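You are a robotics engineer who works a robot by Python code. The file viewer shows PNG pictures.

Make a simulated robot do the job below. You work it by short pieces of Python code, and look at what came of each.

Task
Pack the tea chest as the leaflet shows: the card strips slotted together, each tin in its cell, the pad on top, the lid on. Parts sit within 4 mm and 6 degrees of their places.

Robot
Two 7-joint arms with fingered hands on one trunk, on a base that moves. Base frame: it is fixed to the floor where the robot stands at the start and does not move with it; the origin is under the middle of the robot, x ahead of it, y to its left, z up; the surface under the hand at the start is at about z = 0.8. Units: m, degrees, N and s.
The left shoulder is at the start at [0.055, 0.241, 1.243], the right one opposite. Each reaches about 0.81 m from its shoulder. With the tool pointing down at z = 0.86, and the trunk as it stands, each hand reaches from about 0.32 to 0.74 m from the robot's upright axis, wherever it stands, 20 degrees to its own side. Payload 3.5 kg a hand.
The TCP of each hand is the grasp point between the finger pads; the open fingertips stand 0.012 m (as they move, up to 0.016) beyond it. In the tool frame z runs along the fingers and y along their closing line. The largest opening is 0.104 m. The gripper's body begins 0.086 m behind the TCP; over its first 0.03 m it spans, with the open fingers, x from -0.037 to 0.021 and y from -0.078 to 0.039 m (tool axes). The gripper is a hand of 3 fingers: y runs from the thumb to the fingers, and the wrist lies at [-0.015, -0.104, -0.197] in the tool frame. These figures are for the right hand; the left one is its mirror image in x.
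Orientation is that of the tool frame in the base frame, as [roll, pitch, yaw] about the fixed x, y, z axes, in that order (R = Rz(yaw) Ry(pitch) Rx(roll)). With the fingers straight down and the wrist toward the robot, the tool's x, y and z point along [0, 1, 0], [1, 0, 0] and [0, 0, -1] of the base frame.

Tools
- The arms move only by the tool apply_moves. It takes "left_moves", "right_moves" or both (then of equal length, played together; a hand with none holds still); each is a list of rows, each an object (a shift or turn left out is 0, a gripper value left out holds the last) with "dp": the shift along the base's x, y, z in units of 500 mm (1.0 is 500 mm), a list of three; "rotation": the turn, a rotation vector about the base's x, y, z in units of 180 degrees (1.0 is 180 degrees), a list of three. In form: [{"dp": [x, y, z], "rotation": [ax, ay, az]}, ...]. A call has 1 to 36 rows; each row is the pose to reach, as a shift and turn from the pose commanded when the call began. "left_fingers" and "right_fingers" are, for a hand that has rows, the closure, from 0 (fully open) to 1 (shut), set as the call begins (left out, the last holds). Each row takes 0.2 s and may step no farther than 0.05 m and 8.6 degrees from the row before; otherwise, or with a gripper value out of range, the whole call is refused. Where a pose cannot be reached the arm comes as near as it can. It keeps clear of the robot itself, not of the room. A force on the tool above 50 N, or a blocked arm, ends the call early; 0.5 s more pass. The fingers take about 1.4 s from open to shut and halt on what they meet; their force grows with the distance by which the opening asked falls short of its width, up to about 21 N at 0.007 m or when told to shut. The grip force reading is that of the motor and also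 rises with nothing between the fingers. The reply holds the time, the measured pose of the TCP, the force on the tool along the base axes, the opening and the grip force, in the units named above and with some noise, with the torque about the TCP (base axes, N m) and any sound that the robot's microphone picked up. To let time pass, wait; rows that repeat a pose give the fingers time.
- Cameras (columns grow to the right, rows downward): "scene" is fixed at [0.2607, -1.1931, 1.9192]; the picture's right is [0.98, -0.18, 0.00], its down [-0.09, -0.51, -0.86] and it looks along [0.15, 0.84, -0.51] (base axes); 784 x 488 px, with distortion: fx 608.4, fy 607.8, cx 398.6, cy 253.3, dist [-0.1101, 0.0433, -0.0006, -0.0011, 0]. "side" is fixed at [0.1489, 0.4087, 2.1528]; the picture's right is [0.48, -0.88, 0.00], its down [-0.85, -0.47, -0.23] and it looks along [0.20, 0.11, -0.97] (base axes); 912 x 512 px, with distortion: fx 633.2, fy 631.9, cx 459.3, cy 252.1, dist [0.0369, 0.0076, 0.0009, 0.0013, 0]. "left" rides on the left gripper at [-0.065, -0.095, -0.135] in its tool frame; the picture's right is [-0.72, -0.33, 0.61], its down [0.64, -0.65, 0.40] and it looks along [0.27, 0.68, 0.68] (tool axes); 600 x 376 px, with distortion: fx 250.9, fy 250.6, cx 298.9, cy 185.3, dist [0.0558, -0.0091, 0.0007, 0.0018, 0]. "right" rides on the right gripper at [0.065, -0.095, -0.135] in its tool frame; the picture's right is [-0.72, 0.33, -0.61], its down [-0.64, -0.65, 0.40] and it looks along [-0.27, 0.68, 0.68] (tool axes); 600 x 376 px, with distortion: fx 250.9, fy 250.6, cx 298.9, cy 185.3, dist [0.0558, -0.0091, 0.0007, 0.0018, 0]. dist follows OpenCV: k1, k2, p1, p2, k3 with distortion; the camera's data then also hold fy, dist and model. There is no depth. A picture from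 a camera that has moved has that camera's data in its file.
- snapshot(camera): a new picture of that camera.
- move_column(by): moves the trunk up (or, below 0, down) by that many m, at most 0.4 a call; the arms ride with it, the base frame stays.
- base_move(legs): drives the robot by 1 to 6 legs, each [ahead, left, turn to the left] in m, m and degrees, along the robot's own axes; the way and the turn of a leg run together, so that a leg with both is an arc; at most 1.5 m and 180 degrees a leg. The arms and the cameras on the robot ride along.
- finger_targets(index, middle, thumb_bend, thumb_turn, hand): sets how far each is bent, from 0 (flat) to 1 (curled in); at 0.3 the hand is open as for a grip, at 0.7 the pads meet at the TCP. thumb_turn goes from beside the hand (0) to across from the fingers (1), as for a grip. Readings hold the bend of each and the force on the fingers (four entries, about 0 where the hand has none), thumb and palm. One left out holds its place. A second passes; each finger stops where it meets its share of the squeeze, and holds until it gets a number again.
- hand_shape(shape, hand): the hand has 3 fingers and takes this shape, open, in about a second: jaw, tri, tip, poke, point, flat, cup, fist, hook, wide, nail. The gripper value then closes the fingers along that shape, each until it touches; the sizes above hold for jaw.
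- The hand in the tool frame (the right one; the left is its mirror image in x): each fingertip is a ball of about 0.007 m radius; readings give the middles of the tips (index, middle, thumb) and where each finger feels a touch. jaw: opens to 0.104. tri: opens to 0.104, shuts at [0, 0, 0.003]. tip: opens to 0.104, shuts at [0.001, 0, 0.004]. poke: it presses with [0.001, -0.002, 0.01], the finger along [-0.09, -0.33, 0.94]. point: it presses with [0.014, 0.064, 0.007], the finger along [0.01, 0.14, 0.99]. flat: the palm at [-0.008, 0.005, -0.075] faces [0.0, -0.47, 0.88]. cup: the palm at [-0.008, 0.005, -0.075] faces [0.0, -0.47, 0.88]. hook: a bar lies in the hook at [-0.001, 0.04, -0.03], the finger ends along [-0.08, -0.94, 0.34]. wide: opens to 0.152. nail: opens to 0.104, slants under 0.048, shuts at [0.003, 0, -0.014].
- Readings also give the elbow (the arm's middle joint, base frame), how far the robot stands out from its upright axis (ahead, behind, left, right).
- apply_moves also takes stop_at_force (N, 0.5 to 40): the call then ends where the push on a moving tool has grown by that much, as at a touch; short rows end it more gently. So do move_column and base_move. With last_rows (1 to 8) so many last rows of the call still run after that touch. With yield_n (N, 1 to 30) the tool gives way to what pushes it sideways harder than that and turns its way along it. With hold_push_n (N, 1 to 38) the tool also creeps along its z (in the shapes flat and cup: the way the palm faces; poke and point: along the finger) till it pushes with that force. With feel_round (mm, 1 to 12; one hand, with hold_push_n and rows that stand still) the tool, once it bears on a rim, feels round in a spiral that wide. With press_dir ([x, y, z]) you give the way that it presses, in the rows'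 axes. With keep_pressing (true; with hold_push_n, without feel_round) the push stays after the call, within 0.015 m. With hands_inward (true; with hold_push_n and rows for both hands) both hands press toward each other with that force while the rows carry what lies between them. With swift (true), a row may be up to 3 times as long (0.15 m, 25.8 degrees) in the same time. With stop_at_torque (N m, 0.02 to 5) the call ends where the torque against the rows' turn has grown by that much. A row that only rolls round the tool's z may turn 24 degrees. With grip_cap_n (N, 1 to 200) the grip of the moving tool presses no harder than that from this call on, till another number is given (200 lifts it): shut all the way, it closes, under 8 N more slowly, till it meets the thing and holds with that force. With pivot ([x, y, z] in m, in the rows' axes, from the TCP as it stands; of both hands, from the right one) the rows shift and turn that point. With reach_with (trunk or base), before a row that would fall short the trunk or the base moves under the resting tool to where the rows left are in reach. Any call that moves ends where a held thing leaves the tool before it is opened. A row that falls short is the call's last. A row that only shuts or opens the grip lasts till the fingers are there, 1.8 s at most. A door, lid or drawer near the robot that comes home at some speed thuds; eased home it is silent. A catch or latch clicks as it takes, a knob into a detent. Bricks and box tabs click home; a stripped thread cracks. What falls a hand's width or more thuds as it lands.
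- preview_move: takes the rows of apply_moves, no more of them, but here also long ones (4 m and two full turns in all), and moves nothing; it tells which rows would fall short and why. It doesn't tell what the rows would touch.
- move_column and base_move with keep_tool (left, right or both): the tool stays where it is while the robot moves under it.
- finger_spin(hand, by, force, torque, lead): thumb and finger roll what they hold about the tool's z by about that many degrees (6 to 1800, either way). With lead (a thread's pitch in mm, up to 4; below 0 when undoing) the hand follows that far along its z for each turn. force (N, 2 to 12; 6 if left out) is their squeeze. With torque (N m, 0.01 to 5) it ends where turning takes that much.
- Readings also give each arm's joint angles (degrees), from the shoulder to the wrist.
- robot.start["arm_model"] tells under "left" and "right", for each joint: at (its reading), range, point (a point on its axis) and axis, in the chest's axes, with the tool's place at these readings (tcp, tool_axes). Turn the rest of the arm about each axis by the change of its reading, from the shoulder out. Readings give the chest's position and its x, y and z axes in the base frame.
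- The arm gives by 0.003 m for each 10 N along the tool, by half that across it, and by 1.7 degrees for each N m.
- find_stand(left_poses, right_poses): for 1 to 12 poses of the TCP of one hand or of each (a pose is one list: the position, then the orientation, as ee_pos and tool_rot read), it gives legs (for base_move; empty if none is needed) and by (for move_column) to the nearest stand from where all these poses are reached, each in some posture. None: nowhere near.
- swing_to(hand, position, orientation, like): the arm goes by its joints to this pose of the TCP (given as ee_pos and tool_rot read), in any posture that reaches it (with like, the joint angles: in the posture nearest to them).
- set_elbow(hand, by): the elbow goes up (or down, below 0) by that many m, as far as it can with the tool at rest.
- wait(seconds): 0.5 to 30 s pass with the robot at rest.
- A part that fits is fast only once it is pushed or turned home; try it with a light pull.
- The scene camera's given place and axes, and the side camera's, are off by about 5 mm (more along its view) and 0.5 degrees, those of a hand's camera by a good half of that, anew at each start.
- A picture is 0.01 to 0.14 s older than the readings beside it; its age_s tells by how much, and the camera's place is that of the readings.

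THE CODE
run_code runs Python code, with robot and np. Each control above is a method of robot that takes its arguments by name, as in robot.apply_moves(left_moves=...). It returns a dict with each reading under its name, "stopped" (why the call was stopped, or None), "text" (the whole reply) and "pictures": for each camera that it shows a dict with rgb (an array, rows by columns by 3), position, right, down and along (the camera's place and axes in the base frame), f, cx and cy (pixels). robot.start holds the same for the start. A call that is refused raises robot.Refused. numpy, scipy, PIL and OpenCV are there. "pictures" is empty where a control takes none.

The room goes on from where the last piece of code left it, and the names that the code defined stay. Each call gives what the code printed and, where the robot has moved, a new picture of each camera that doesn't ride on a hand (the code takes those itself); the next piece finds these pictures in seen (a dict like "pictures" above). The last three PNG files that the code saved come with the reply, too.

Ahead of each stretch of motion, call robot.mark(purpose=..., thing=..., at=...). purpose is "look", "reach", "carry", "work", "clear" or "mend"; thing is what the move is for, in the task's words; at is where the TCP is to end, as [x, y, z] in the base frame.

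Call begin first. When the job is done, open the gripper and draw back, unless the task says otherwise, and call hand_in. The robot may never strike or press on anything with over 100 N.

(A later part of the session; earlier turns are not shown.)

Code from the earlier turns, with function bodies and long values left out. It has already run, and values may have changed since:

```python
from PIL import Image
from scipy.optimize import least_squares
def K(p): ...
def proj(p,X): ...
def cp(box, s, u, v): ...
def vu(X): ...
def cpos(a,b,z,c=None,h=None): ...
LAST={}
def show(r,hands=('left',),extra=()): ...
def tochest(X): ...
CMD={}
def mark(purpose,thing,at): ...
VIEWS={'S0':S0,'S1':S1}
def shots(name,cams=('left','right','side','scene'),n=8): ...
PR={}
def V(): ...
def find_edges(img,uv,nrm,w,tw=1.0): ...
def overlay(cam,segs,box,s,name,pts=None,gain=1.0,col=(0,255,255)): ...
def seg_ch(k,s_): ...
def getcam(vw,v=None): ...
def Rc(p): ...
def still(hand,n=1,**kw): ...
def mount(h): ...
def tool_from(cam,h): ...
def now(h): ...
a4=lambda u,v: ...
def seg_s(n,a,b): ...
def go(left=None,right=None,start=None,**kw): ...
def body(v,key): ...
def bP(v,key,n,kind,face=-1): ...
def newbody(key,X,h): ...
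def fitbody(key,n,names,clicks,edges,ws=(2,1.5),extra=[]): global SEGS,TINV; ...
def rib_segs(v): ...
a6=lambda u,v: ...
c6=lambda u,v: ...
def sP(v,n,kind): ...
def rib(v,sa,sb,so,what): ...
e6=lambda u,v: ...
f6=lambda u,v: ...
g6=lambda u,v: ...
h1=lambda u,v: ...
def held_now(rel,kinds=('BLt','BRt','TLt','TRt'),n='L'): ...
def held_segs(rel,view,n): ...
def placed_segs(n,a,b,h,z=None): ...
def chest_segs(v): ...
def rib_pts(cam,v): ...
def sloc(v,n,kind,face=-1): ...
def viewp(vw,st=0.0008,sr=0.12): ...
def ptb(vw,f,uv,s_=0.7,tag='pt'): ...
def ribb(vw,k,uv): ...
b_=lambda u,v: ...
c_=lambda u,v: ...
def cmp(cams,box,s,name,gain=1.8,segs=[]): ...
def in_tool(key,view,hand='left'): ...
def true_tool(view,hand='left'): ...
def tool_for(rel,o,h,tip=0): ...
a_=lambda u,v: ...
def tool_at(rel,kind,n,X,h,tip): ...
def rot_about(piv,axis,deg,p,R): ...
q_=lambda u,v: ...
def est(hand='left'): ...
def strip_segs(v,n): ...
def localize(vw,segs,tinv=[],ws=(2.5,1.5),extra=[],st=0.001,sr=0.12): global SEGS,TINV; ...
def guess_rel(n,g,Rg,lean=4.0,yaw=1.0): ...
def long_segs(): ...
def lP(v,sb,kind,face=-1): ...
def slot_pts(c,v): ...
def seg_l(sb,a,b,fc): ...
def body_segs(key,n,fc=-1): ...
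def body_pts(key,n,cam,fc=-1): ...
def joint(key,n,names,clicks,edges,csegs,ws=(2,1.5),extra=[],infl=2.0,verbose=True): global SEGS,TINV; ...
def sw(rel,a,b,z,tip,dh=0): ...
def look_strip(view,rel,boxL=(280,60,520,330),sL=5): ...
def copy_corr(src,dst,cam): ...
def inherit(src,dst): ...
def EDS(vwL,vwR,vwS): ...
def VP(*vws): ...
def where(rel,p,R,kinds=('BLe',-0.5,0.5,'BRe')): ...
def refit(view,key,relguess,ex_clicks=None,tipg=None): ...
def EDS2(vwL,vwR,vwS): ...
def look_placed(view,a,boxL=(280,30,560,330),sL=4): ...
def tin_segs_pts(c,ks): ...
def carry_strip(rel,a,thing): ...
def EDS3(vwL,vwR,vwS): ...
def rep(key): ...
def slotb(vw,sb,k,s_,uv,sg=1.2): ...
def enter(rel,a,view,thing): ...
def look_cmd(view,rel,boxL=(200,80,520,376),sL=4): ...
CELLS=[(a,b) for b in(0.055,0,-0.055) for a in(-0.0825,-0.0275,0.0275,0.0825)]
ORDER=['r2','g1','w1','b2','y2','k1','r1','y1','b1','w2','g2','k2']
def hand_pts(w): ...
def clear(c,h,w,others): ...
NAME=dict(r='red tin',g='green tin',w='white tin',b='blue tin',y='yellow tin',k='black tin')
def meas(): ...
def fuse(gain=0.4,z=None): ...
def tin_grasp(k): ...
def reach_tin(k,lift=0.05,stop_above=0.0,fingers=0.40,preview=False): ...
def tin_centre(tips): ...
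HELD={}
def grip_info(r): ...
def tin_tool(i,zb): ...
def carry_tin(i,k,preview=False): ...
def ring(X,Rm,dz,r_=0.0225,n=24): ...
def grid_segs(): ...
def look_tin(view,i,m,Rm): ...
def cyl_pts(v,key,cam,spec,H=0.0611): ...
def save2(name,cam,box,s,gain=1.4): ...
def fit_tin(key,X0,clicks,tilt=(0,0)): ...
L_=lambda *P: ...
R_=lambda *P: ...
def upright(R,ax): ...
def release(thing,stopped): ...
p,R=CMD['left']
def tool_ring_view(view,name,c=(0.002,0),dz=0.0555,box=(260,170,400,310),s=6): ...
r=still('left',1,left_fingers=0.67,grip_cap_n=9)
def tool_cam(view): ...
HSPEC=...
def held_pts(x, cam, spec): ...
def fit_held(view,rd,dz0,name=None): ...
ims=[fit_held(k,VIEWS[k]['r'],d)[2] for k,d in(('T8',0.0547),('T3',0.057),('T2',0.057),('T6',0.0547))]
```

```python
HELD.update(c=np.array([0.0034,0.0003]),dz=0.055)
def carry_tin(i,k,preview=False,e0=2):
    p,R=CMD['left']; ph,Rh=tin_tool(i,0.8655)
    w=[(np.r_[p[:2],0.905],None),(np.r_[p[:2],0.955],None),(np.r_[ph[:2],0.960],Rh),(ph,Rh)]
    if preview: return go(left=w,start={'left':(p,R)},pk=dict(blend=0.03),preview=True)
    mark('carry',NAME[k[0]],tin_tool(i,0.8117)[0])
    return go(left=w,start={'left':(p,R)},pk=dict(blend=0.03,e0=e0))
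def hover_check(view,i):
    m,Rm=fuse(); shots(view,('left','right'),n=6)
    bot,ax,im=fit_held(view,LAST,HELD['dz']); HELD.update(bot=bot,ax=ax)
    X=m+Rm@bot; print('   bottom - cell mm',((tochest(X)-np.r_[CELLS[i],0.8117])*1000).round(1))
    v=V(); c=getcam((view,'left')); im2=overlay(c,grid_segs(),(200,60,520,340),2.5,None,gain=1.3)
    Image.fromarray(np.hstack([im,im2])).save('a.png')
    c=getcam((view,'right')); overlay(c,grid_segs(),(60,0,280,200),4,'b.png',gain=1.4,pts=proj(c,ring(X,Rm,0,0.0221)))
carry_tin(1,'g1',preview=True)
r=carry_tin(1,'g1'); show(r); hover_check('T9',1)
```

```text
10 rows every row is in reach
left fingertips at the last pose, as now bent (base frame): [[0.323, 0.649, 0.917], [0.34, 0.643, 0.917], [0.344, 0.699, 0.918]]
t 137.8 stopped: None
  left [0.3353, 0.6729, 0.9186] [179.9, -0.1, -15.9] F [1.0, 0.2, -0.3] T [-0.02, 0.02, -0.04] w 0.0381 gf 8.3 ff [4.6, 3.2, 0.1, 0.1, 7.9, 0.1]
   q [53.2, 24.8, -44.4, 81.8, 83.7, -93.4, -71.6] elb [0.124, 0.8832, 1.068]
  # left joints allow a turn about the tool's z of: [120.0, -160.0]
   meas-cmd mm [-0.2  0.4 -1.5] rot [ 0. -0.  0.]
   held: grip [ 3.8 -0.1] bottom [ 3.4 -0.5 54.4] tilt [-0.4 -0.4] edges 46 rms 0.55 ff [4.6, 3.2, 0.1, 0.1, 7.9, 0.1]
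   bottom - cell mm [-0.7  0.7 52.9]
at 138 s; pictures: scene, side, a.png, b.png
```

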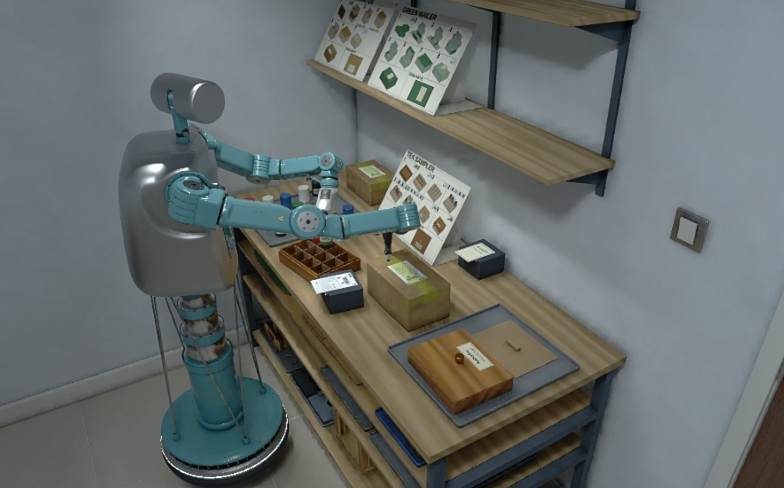

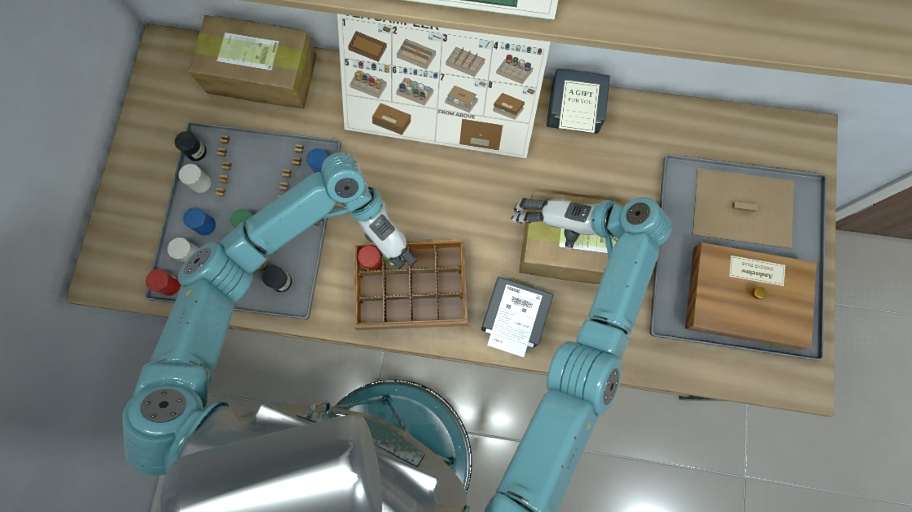

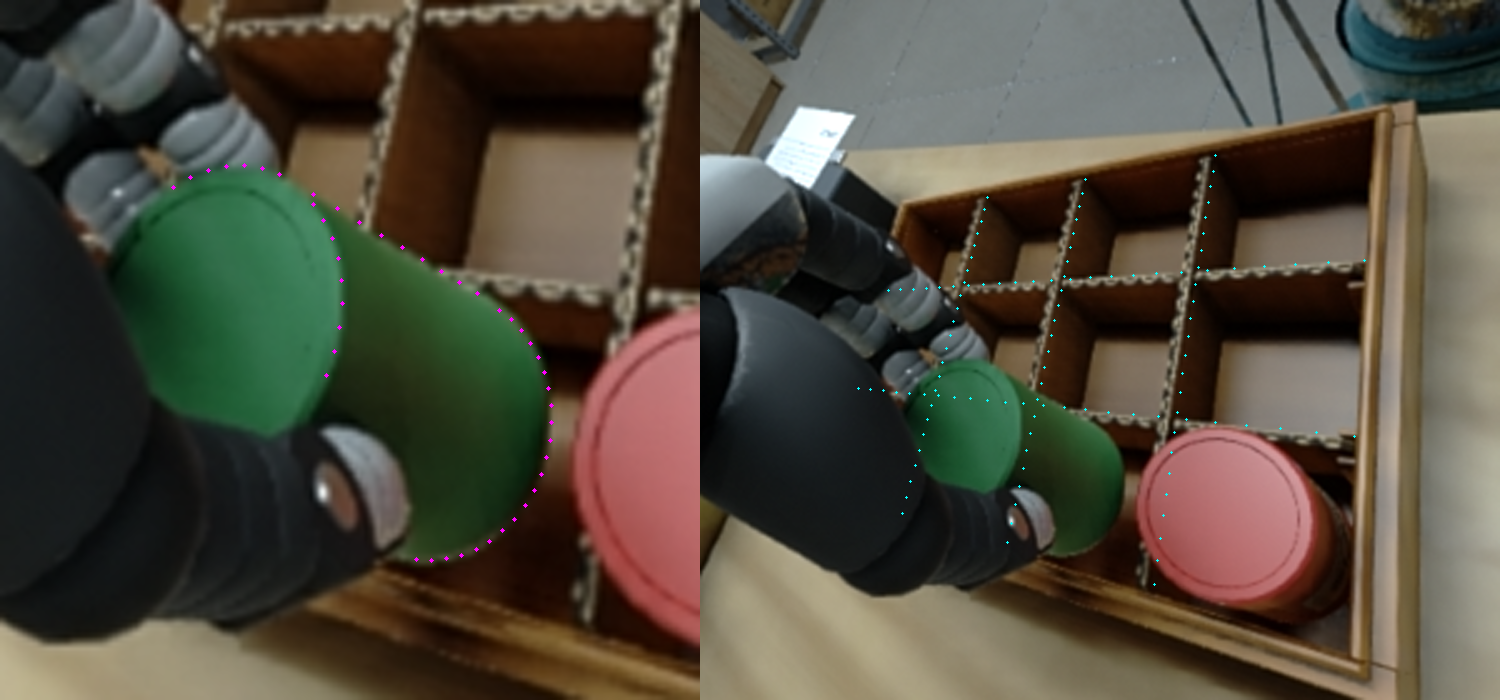

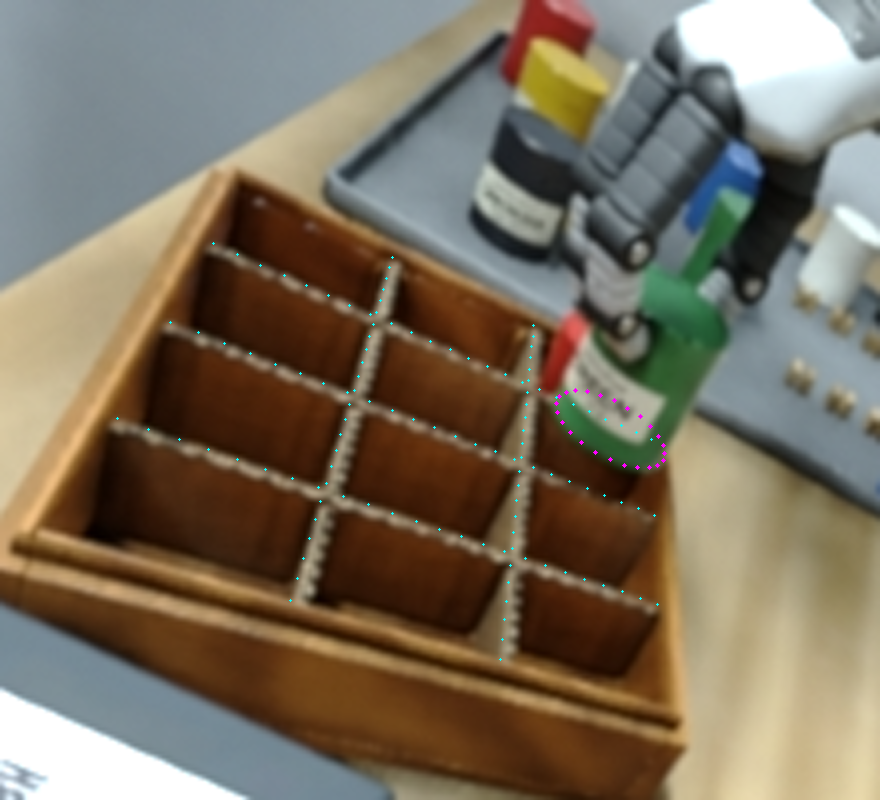

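```python
localize(('T9','right'),[(seg_ch('ot','R'),0.05,0.95),(seg_ch('ot','B'),0.6,0.95),(seg_ch('ot','F'),0.03,0.97),(seg_ch('fl','F'),0.8,0.88)])
save2('a.png',getcam(('T9','right')),(185,35,275,115),14,1.6)
save2('b.png',getcam(('T9','left')),(270,230,360,310),14,2.2)
```

```text
('T9', 'right') corr [3.06, 0.13, -0.03, 0.14, -3.51, 0.04] res [0.15, -0.79, 0.24, -0.25]
at 138 s; pictures: a.png, b.png
```

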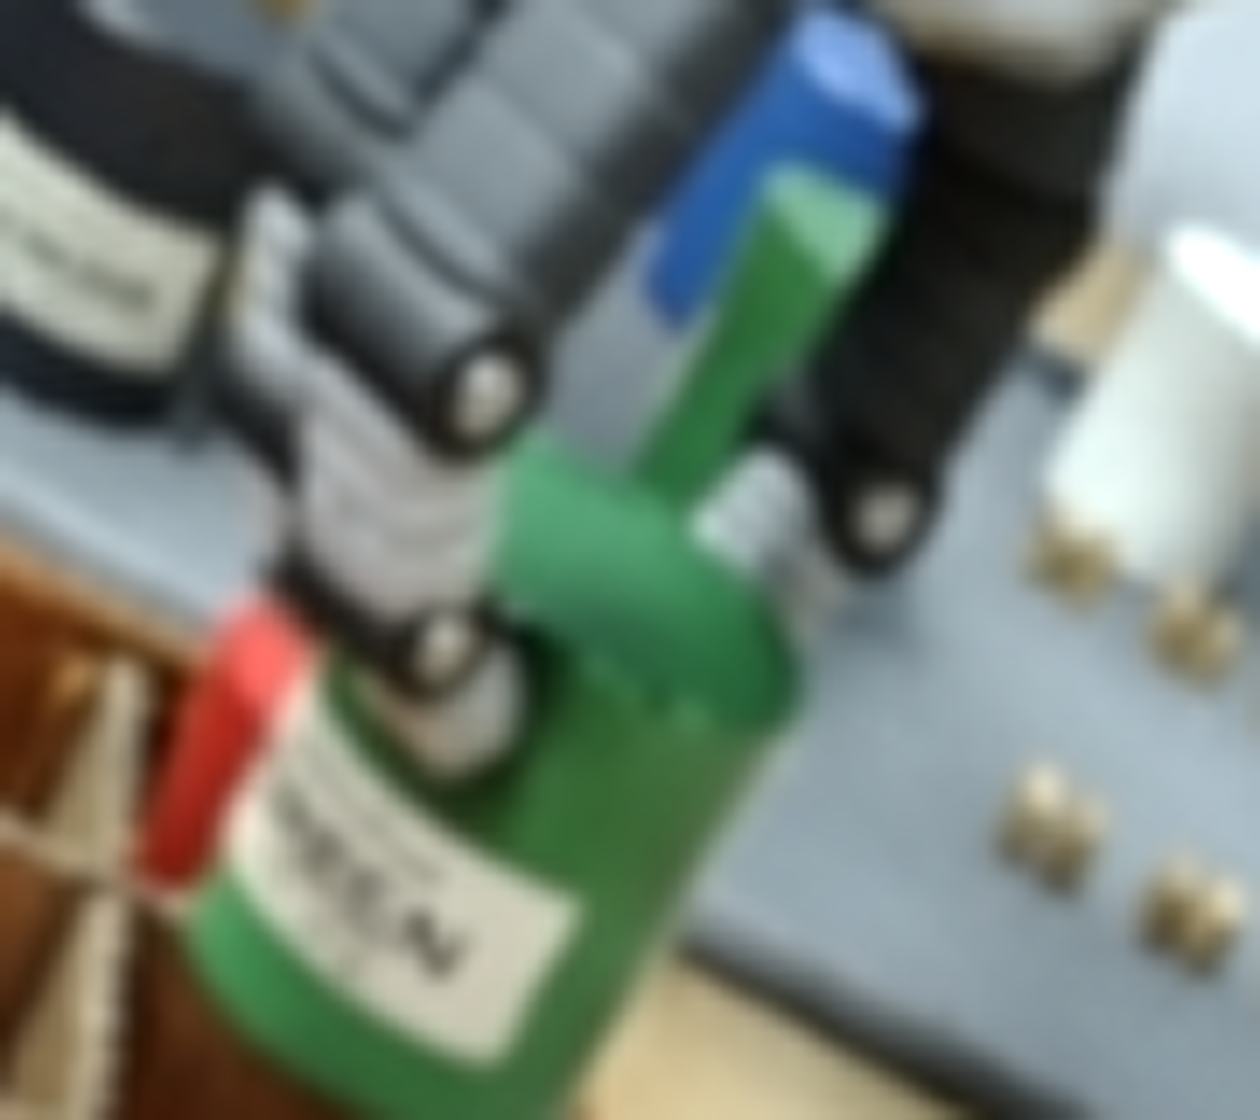

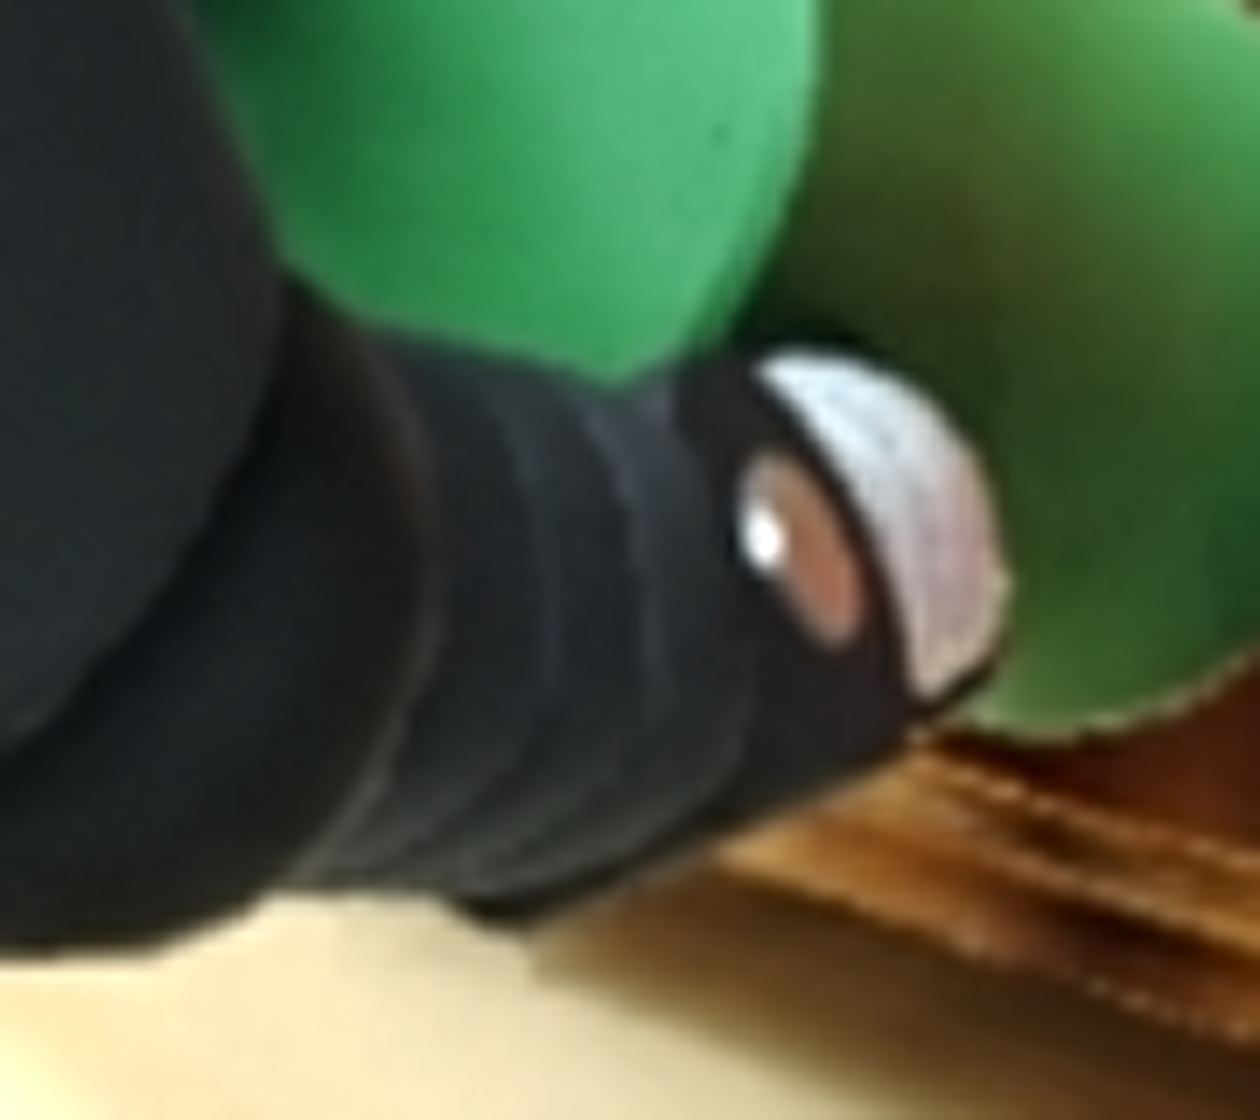

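```python
def typical_right(view):
    nm_=viewp((view,'right'))
    for k,x in zip(nm_,[0.0006,0.05,-0.00085,0.08,0.0007,0.05]): PR[k][0]=x
typical_right('T9')
m,Rm=meas(); cR=getcam(('T9','right')); cL=tool_cam('T9')
uL=np.array(cp((270,230),14,802,548)); uR=np.array(cp((185,35),14,885,520))
f=lambda x:np.r_[proj(cL,np.array([x[0]-x[3],x[1],x[2]]))-uL,proj(cR,m+Rm@np.array([x[0]+x[3],x[1],x[2]]))-uR,(x[0]-0.0)/0.003]
s=least_squares(f,[0,-0.038,-0.01,0.01],x_scale=0.001); print('thumb joint',s.x.round(4),s.fun.round(1))
for nm_,u in(('mid distal',(442,645)),('mid middle',(487,392))):
    uR=np.array(cp((185,35),14,*u)); s=least_squares(lambda x:proj(cR,m+Rm@np.array([0.021,x[0],x[1]]))-uR,[0.04,-0.01],x_scale=0.001); print(nm_,s.x.round(4))
print(LAST['left_fingertips'])
```

```text
thumb joint [-0.0009 -0.0368 -0.0182  0.0081] [-0.   0.   0.   0.1 -0.3]
mid distal [ 0.0418 -0.0104]
mid middle [ 0.0506 -0.0366]
[[-0.0074, 0.0253, 0.0033], [0.0117, 0.0271, 0.0044], [0.0004, -0.0273, 0.0029]]
at 138 s; pictures: none, as the robot has not moved
```

```python
def lower_tin(i,k):
    p,R=CMD['left']; bot,ax=HELD['bot'],HELD['ax']; a,b=CELLS[i]
    tilt=np.degrees(np.arccos(-(R@ax)[2])); Ru=upright(R,ax) if tilt>1.5 else R
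    zb=(p+R@bot)[2]
    w=[(cpos(a+0.0003,b,min(zb-0.004,0.8585))-Ru@bot,Ru),(cpos(a+0.0003,b,0.8117-0.0025)-Ru@bot,Ru)]
    mark('carry',NAME[k[0]],w[-1][0])
    r=go(left=w,start={'left':(p,R)},pk=dict(step=0.006,astep=2.5,blend=0.002,e0=1,e1=1),stop_at_force=4)
    m,Rm=meas(); X=m+Rm@bot; e=(tochest(X)-np.r_[a,b,0.8117])*1000
    print('   lowered t',r['time_s'],'stopped',bool(r['stopped']),'bottom-cell mm',e.round(1),'F',r['left_ft_force'],'ff',r['left_finger forces']); return r,e
def grasp_tin(k,view):
    r=reach_tin(k,fingers=0.41); m,Rm=fuse(); g,_=tin_grasp(k); e=m-g
    print('   at tin t',r['time_s'],r['stopped'],'err mm',(e*1000).round(1),'ff',r['left_finger forces'],'q',r['left_joint angles'])
    assert not r['stopped'] and np.linalg.norm(e)<0.006 and max(r['left_finger forces'])<0.5
    r=still('left',1,left_fingers=0.67,grip_cap_n=9); print('   closed t',r['time_s'],'w',r['left_grip_width'],'gf',r['left_finger_force'])
    shots(view,('left',),n=4); dz=(m[2]+CMD['left'][0][2])/2-0.8054
    bot,ax,im=fit_held(view,r,dz-0.001,'c.png'); HELD.update(c=bot[:2],dz=(dz+bot[2])/2); return r
r,e=lower_tin(1,'g1'); assert abs(e[2])<3
release('green tin',bool(r['stopped']))
reach_tin('w1',preview=True)
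r=grasp_tin('w1','T10')
```

```text
lowered t 140.4 stopped False bottom-cell mm [ 0.4 -0.9 -0.4] F [-1.1, -0.8, 2.4] ff [5.0, 3.6, 0.0, 0.0, 8.6, 0.0]
   released; meas-cmd [-1.  -1.2  1.1] F [-0.2, 0.2, -0.4] w 0.061 t 142.1
16 rows every row is in reach
left fingertips at the last pose, as now bent (base frame): [[0.148, 1.037, 0.858], [0.163, 1.045, 0.858], [0.112, 1.106, 0.86]]
   meas-cmd mm [0.5 1.  0.2] rot [ 0.1  0.1 -0.1]
   at tin t 145.9 None err mm [0.5 1.  0.2] ff [0.1, 0.1, 0.1, 0.0, 0.0, 0.0] q [-21.8, 69.9, 15.1, 77.0, 113.7, -72.8, -95.1]
   closed t 146.9 w 0.0423 gf 9.6
   held: grip [1.5 1.1] bottom [ 2.2  1.2 55.7] tilt [0.8 0.2] edges 47 rms 0.42 ff [4.3, 2.7, 0.0, 0.0, 7.1, 0.0]
at 147 s; pictures: scene, side, c.png
```

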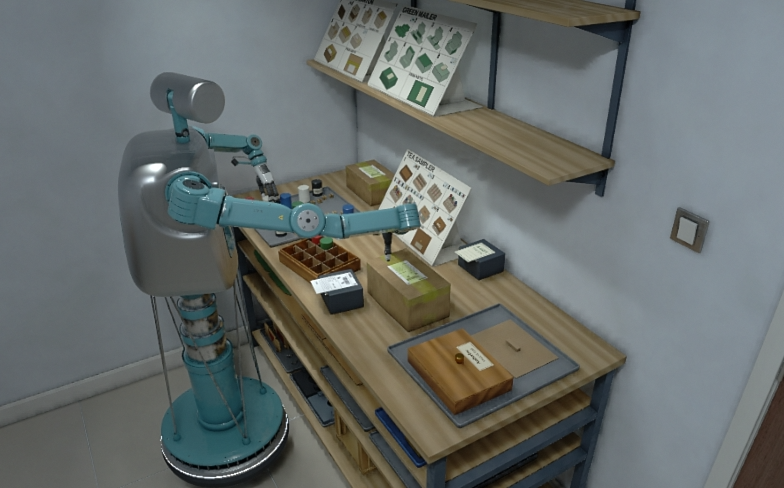

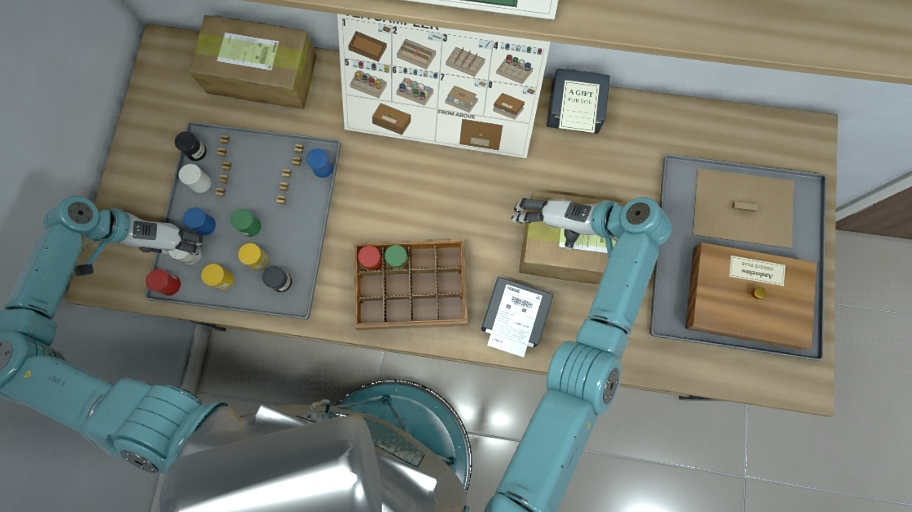

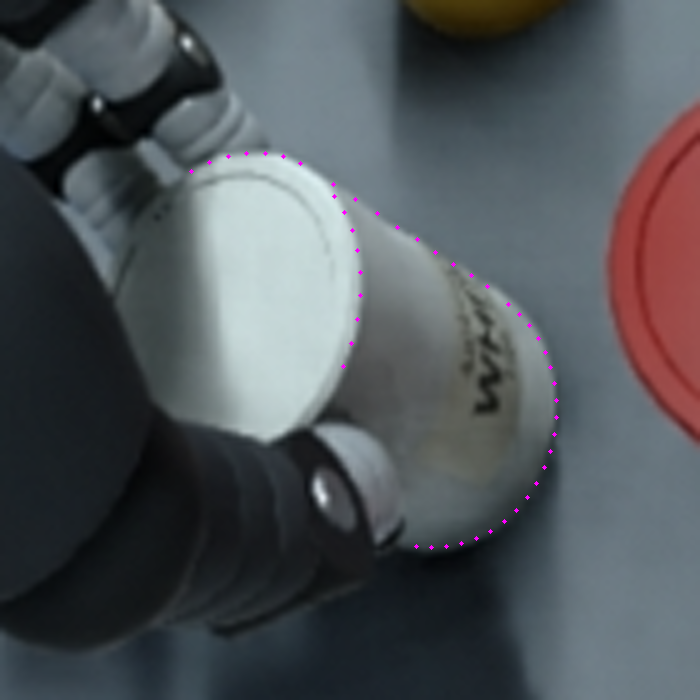

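```python
print(LAST['left_elbow'], vu(np.array(LAST['left_elbow'])))
carry_tin(2,'w1',preview=True)
def hover_check(view,i):
    m,Rm=fuse(); shots(view,('left','right'),n=6); typical_right(view)
    bot,ax,im=fit_held(view,LAST,HELD['dz']-0.0005); HELD.update(bot=bot,ax=ax)
    X=m+Rm@bot; e=(tochest(X)-np.r_[CELLS[i],0.8117])*1000; print('   hover t',LAST['time_s'],'bottom - cell mm',e.round(1),'q',LAST['left_joint angles'])
    v=V(); c=getcam((view,'left')); im2=overlay(c,grid_segs(),(200,60,520,340),2.5,None,gain=1.3)
    Image.fromarray(np.hstack([im,im2])).save('a.png')
    c=getcam((view,'right')); overlay(c,grid_segs(),(60,0,280,200),4,'b.png',gain=1.4,pts=proj(c,ring(X,Rm,0,0.0221)))
    return e
r=carry_tin(2,'w1'); print(r['stopped']); e=hover_check('T11',2)
```

```text
[-0.1354, 1.0297, 1.1457] [0.2391 1.0107 1.1457]
17 rows every row is in reach
left fingertips at the last pose, as now bent (base frame): [[0.353, 0.601, 0.918], [0.369, 0.596, 0.918], [0.374, 0.652, 0.92]]
None
   meas-cmd mm [ 0.1  1.2 -0.4] rot [0.1 0.1 0.1]
   held: grip [1.9 0.9] bottom [ 2.6  0.8 55.8] tilt [ 0.7 -0.2] edges 47 rms 0.47 ff [4.6, 2.8, 0.1, 0.0, 7.3, 0.0]
   hover t 151.1 bottom - cell mm [-0.9  1.3 53.5] q [58.1, 15.4, -46.5, 71.0, 80.6, -92.4, -72.2]
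at 151 s; pictures: scene, side, a.png, b.png
```

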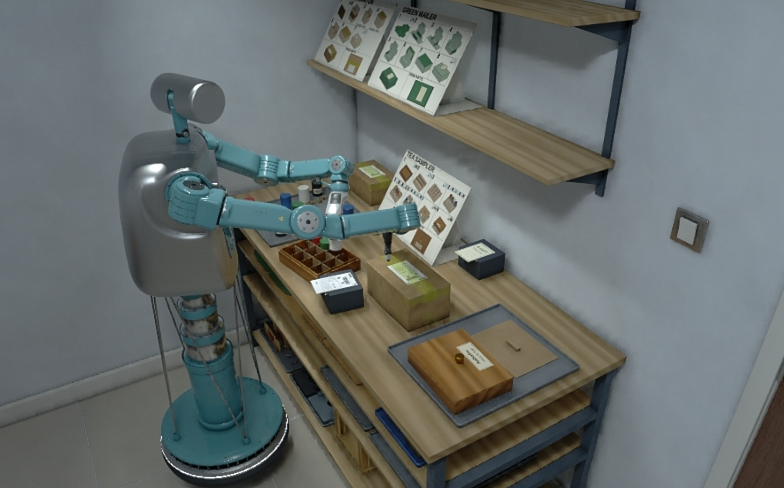

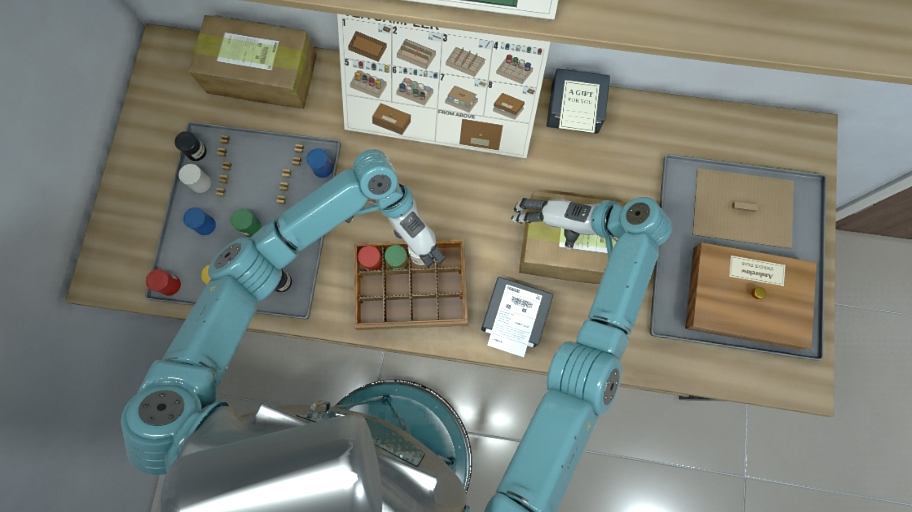

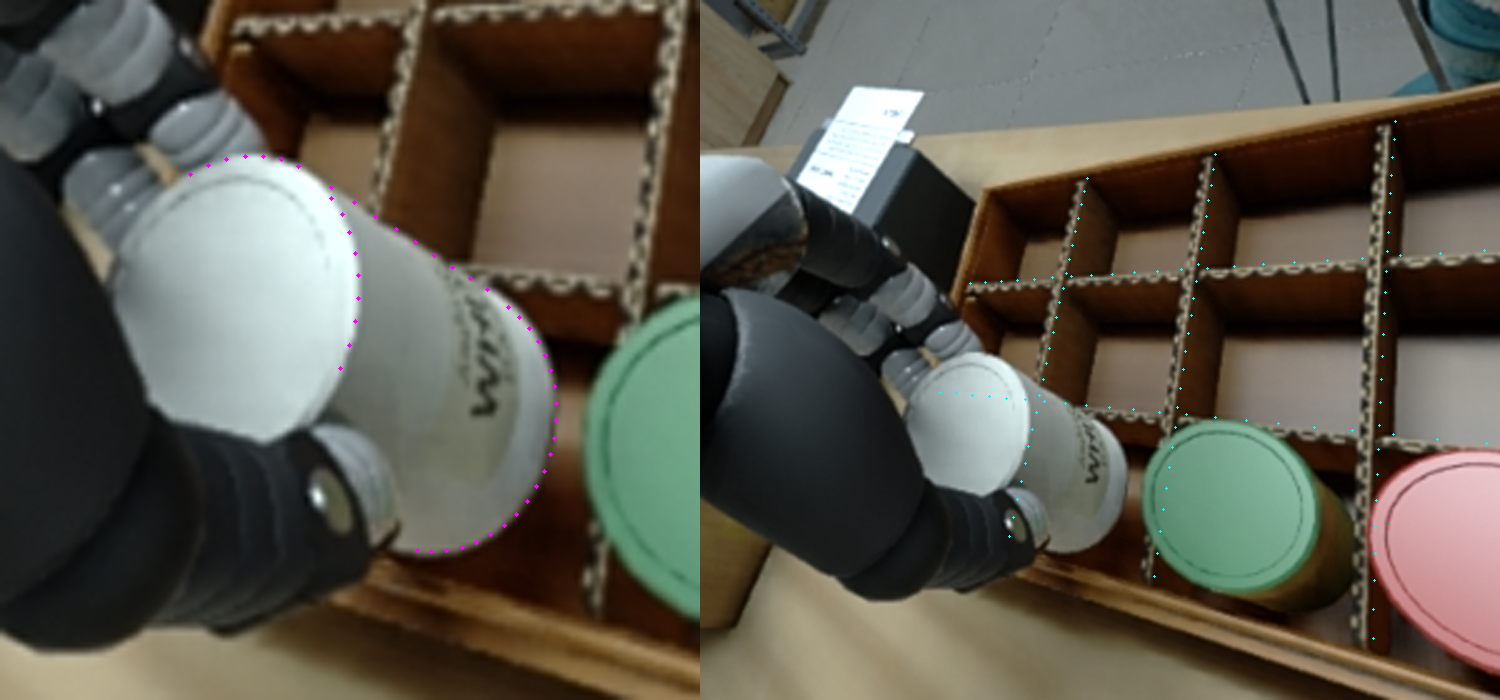

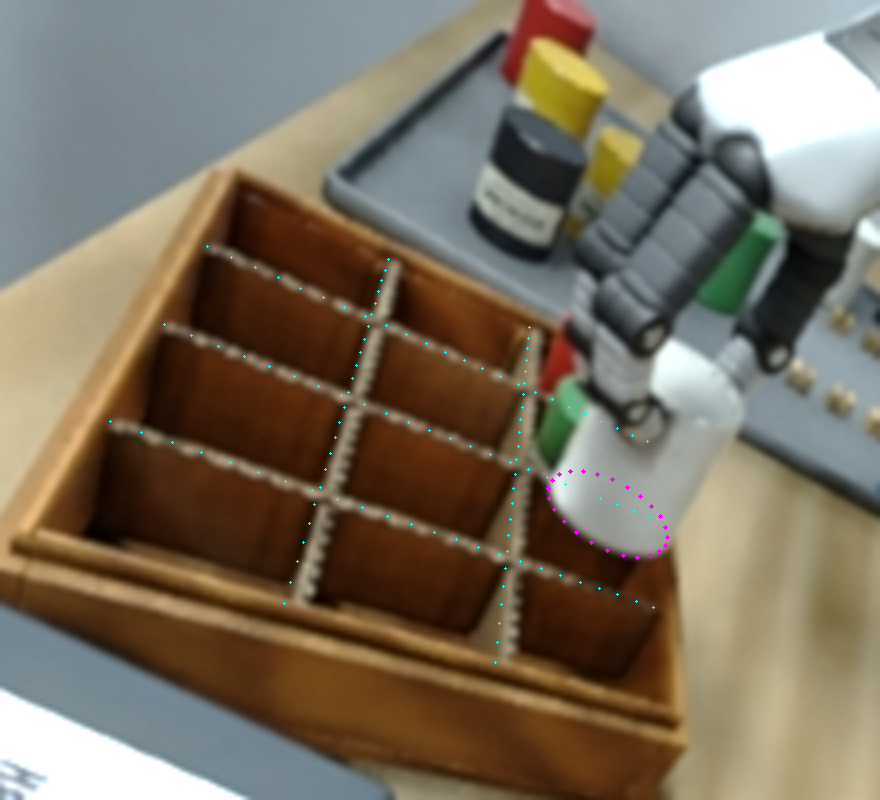

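```python
def cycle(i):
    k=ORDER[i]
    r,e=lower_tin(i,k); assert abs(e[2])<3, 'not on the floor'
    release(NAME[k[0]],bool(r['stopped']))
    k2=ORDER[i+1]
    p,R=CMD['left']; g,Rg=tin_grasp(k2)
    import io,contextlib
    s=io.StringIO()
    with contextlib.redirect_stdout(s): reach_tin(k2,preview=True)
    assert 'every row is in reach' in s.getvalue(), s.getvalue()
    r=grasp_tin(k2,f'G{i+1}'); print('   elbow u',vu(np.array(LAST['left_elbow']))[1])
    assert r['left_finger forces'][4]>4
    s=io.StringIO()
    with contextlib.redirect_stdout(s): carry_tin(i+1,k2,preview=True)
    assert 'every row is in reach' in s.getvalue(), s.getvalue()
    r=carry_tin(i+1,k2); print('   carried',r['stopped']); return hover_check(f'H{i+1}',i+1)
e=cycle(2)
```

```text
lowered t 153.8 stopped False bottom-cell mm [ 2.1 -1.3 -1.1] F [-1.1, 1.1, 2.9] ff [4.8, 2.6, 0.1, 0.1, 7.6, 0.1]
   released; meas-cmd [-1.  -1.3  1.3] F [-0.3, 0.3, -0.1] w 0.0589 t 155.2
   meas-cmd mm [-0.5  1.6  2.4] rot [-0. -0. -0.]
   at tin t 158.5 None err mm [-0.5  1.6  2.4] ff [0.0, 0.1, 0.0, 0.0, 0.0, 0.1] q [53.7, 34.1, -28.9, 47.1, 75.3, -67.9, -61.0]
   closed t 159.6 w 0.0416 gf 9.1
   held: grip [1.8 1.2] bottom [ 2.   1.4 57.7] tilt [0.2 0.2] edges 47 rms 0.47 ff [4.8, 1.9, 0.0, 0.0, 6.8, 0.0]
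   elbow u 0.8320907343944158
   carried None
   meas-cmd mm [ 1.1 -1.3 -1.1] rot [ 0.1 -0.2  0. ]
   held: grip [1.7 1. ] bottom [ 1.2  0.9 57.7] tilt [-0.6 -0.1] edges 47 rms 0.47 ff [4.8, 2.3, 0.1, 0.1, 7.2, 0.0]
   hover t 162.8 bottom - cell mm [ 1.1  0.2 52.6] q [63.6, 5.3, -48.3, 56.6, 78.2, -89.7, -75.3]
at 163 s; pictures: scene, side, c.png, a.png, b.png
```

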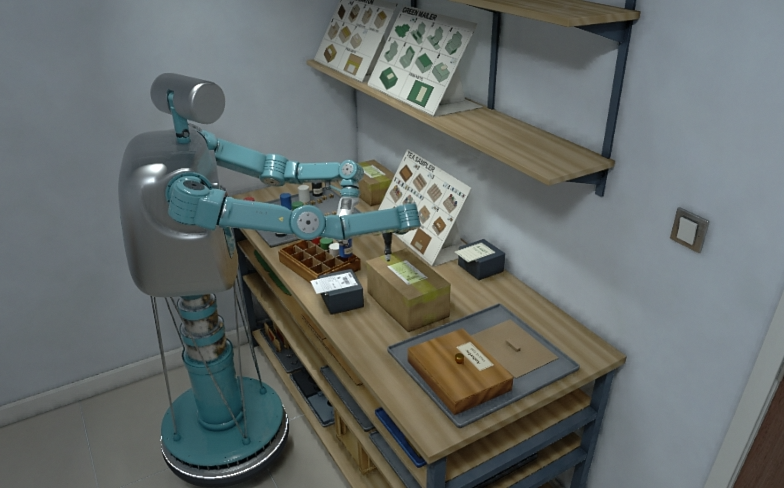

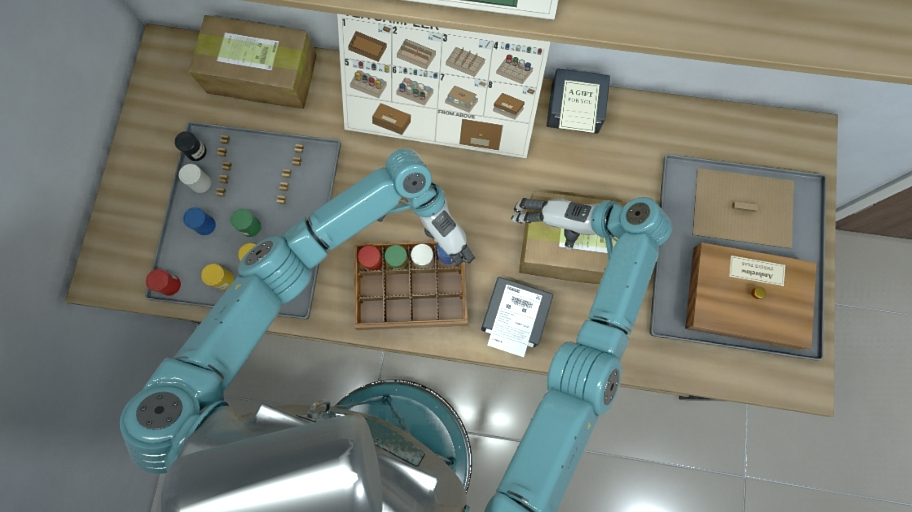

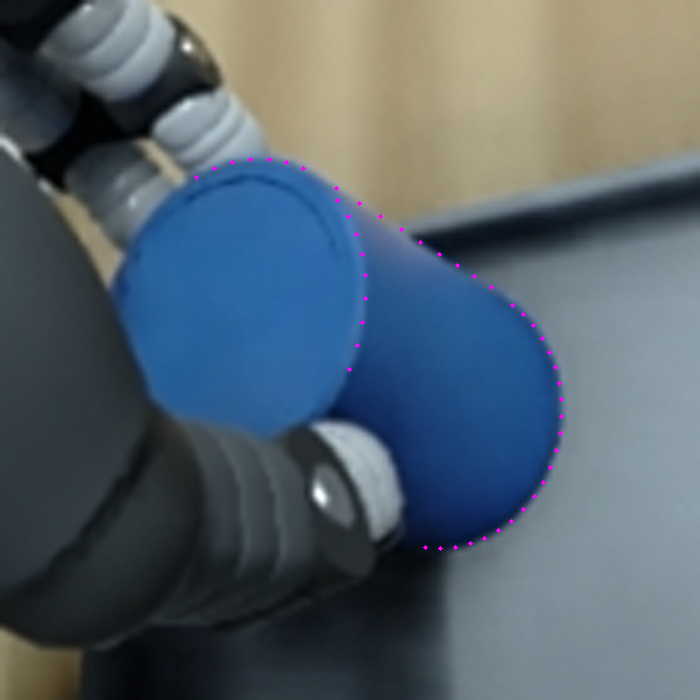

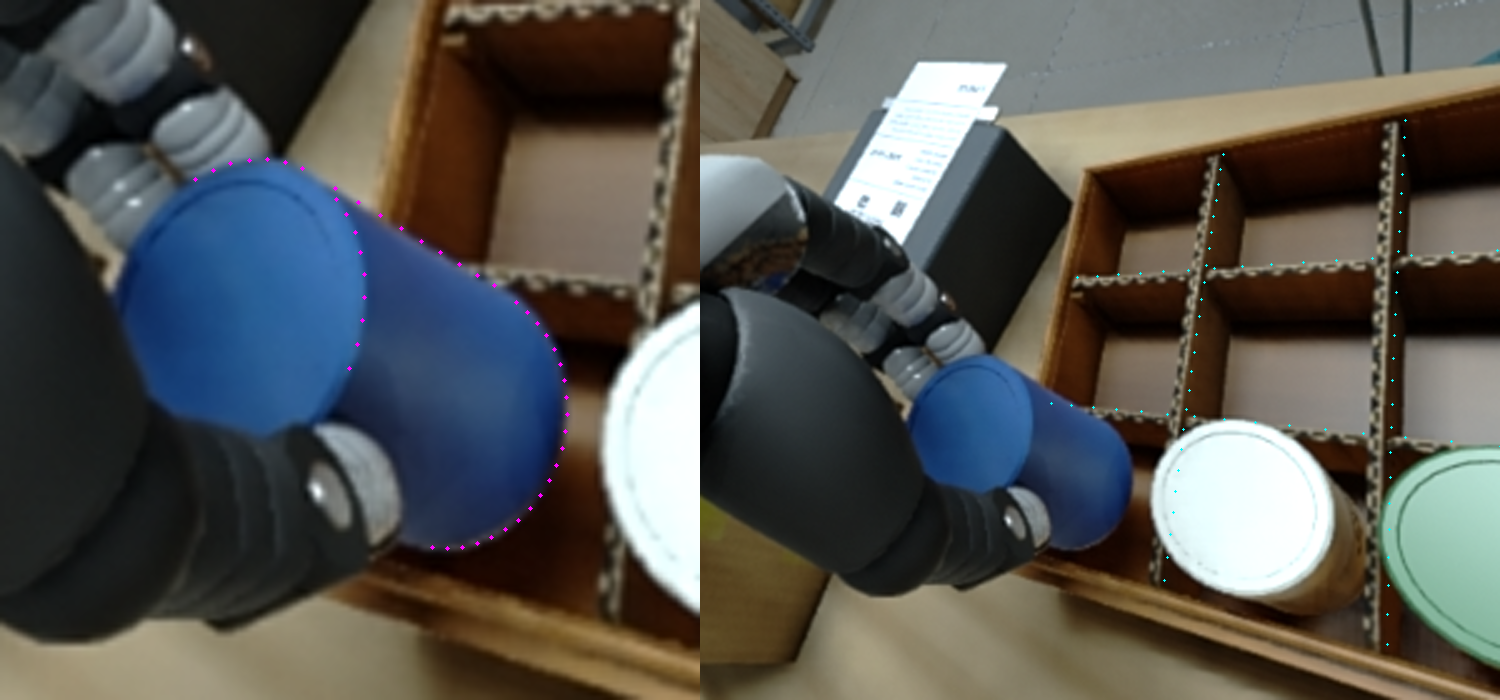

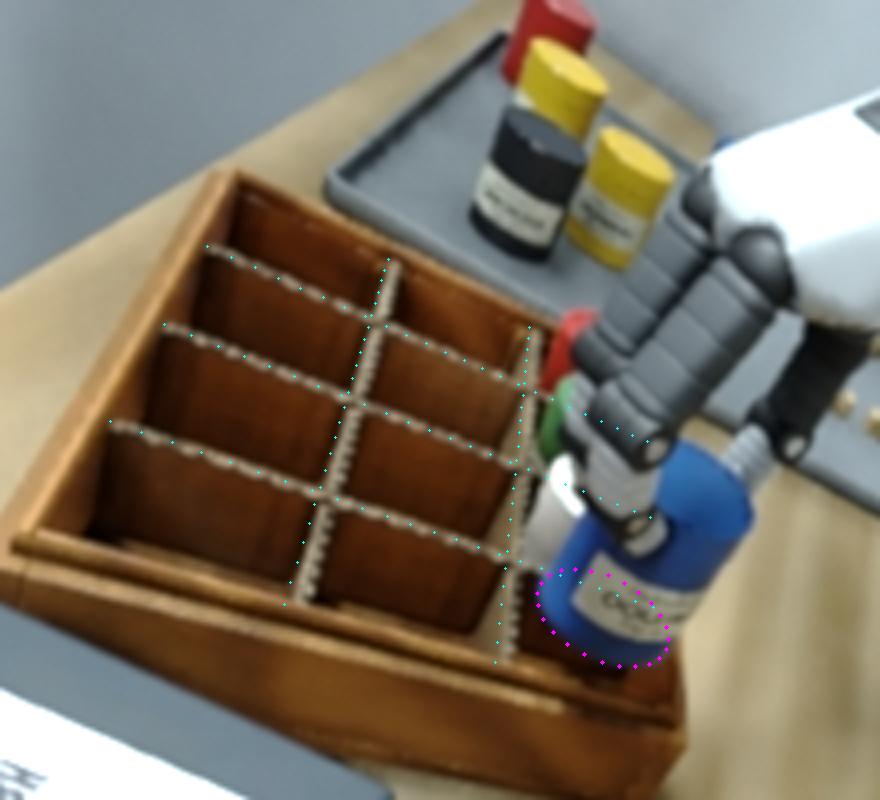

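```python
e=cycle(3)
```

```text
lowered t 165.4 stopped False bottom-cell mm [1.  0.4 0.9] F [-0.3, 0.3, 3.4] ff [4.8, 2.4, 0.0, 0.0, 7.8, 0.0]
   released; meas-cmd [ 0.5 -1.   1.2] F [-0.5, -0.3, -0.5] w 0.06 t 166.8
   meas-cmd mm [ 0.4 -1.3  3.5] rot [-0.1  0.2 -0.1]
   at tin t 170.3 None err mm [ 0.4 -1.3  3.5] ff [0.1, 0.0, 0.0, 0.1, 0.0, 0.0] q [-15.6, 69.1, 3.2, 104.2, 98.5, -54.8, -60.6]
   closed t 171.3 w 0.0417 gf 9.7
   held: grip [1.8 0.8] bottom [ 2.6  0.  57.8] tilt [ 0.8 -0.8] edges 47 rms 0.29 ff [5.9, 1.8, 0.0, 0.1, 7.6, 0.0]
   elbow u 1.0062392864258396
   carried None
   meas-cmd mm [-2.  -0.9 -2.3] rot [-0.1  0.1 -0.1]
   held: grip [1.7 0.8] bottom [ 2.6  0.7 58.3] tilt [ 0.9 -0.1] edges 47 rms 0.43 ff [5.6, 1.9, 0.0, 0.0, 7.4, 0.0]
   hover t 174.2 bottom - cell mm [ 0.7 -2.7 51.3] q [-66.7, 140.3, 40.3, 110.2, 139.9, -25.9, -73.5]
at 174 s; pictures: scene, side, c.png, a.png, b.png
```

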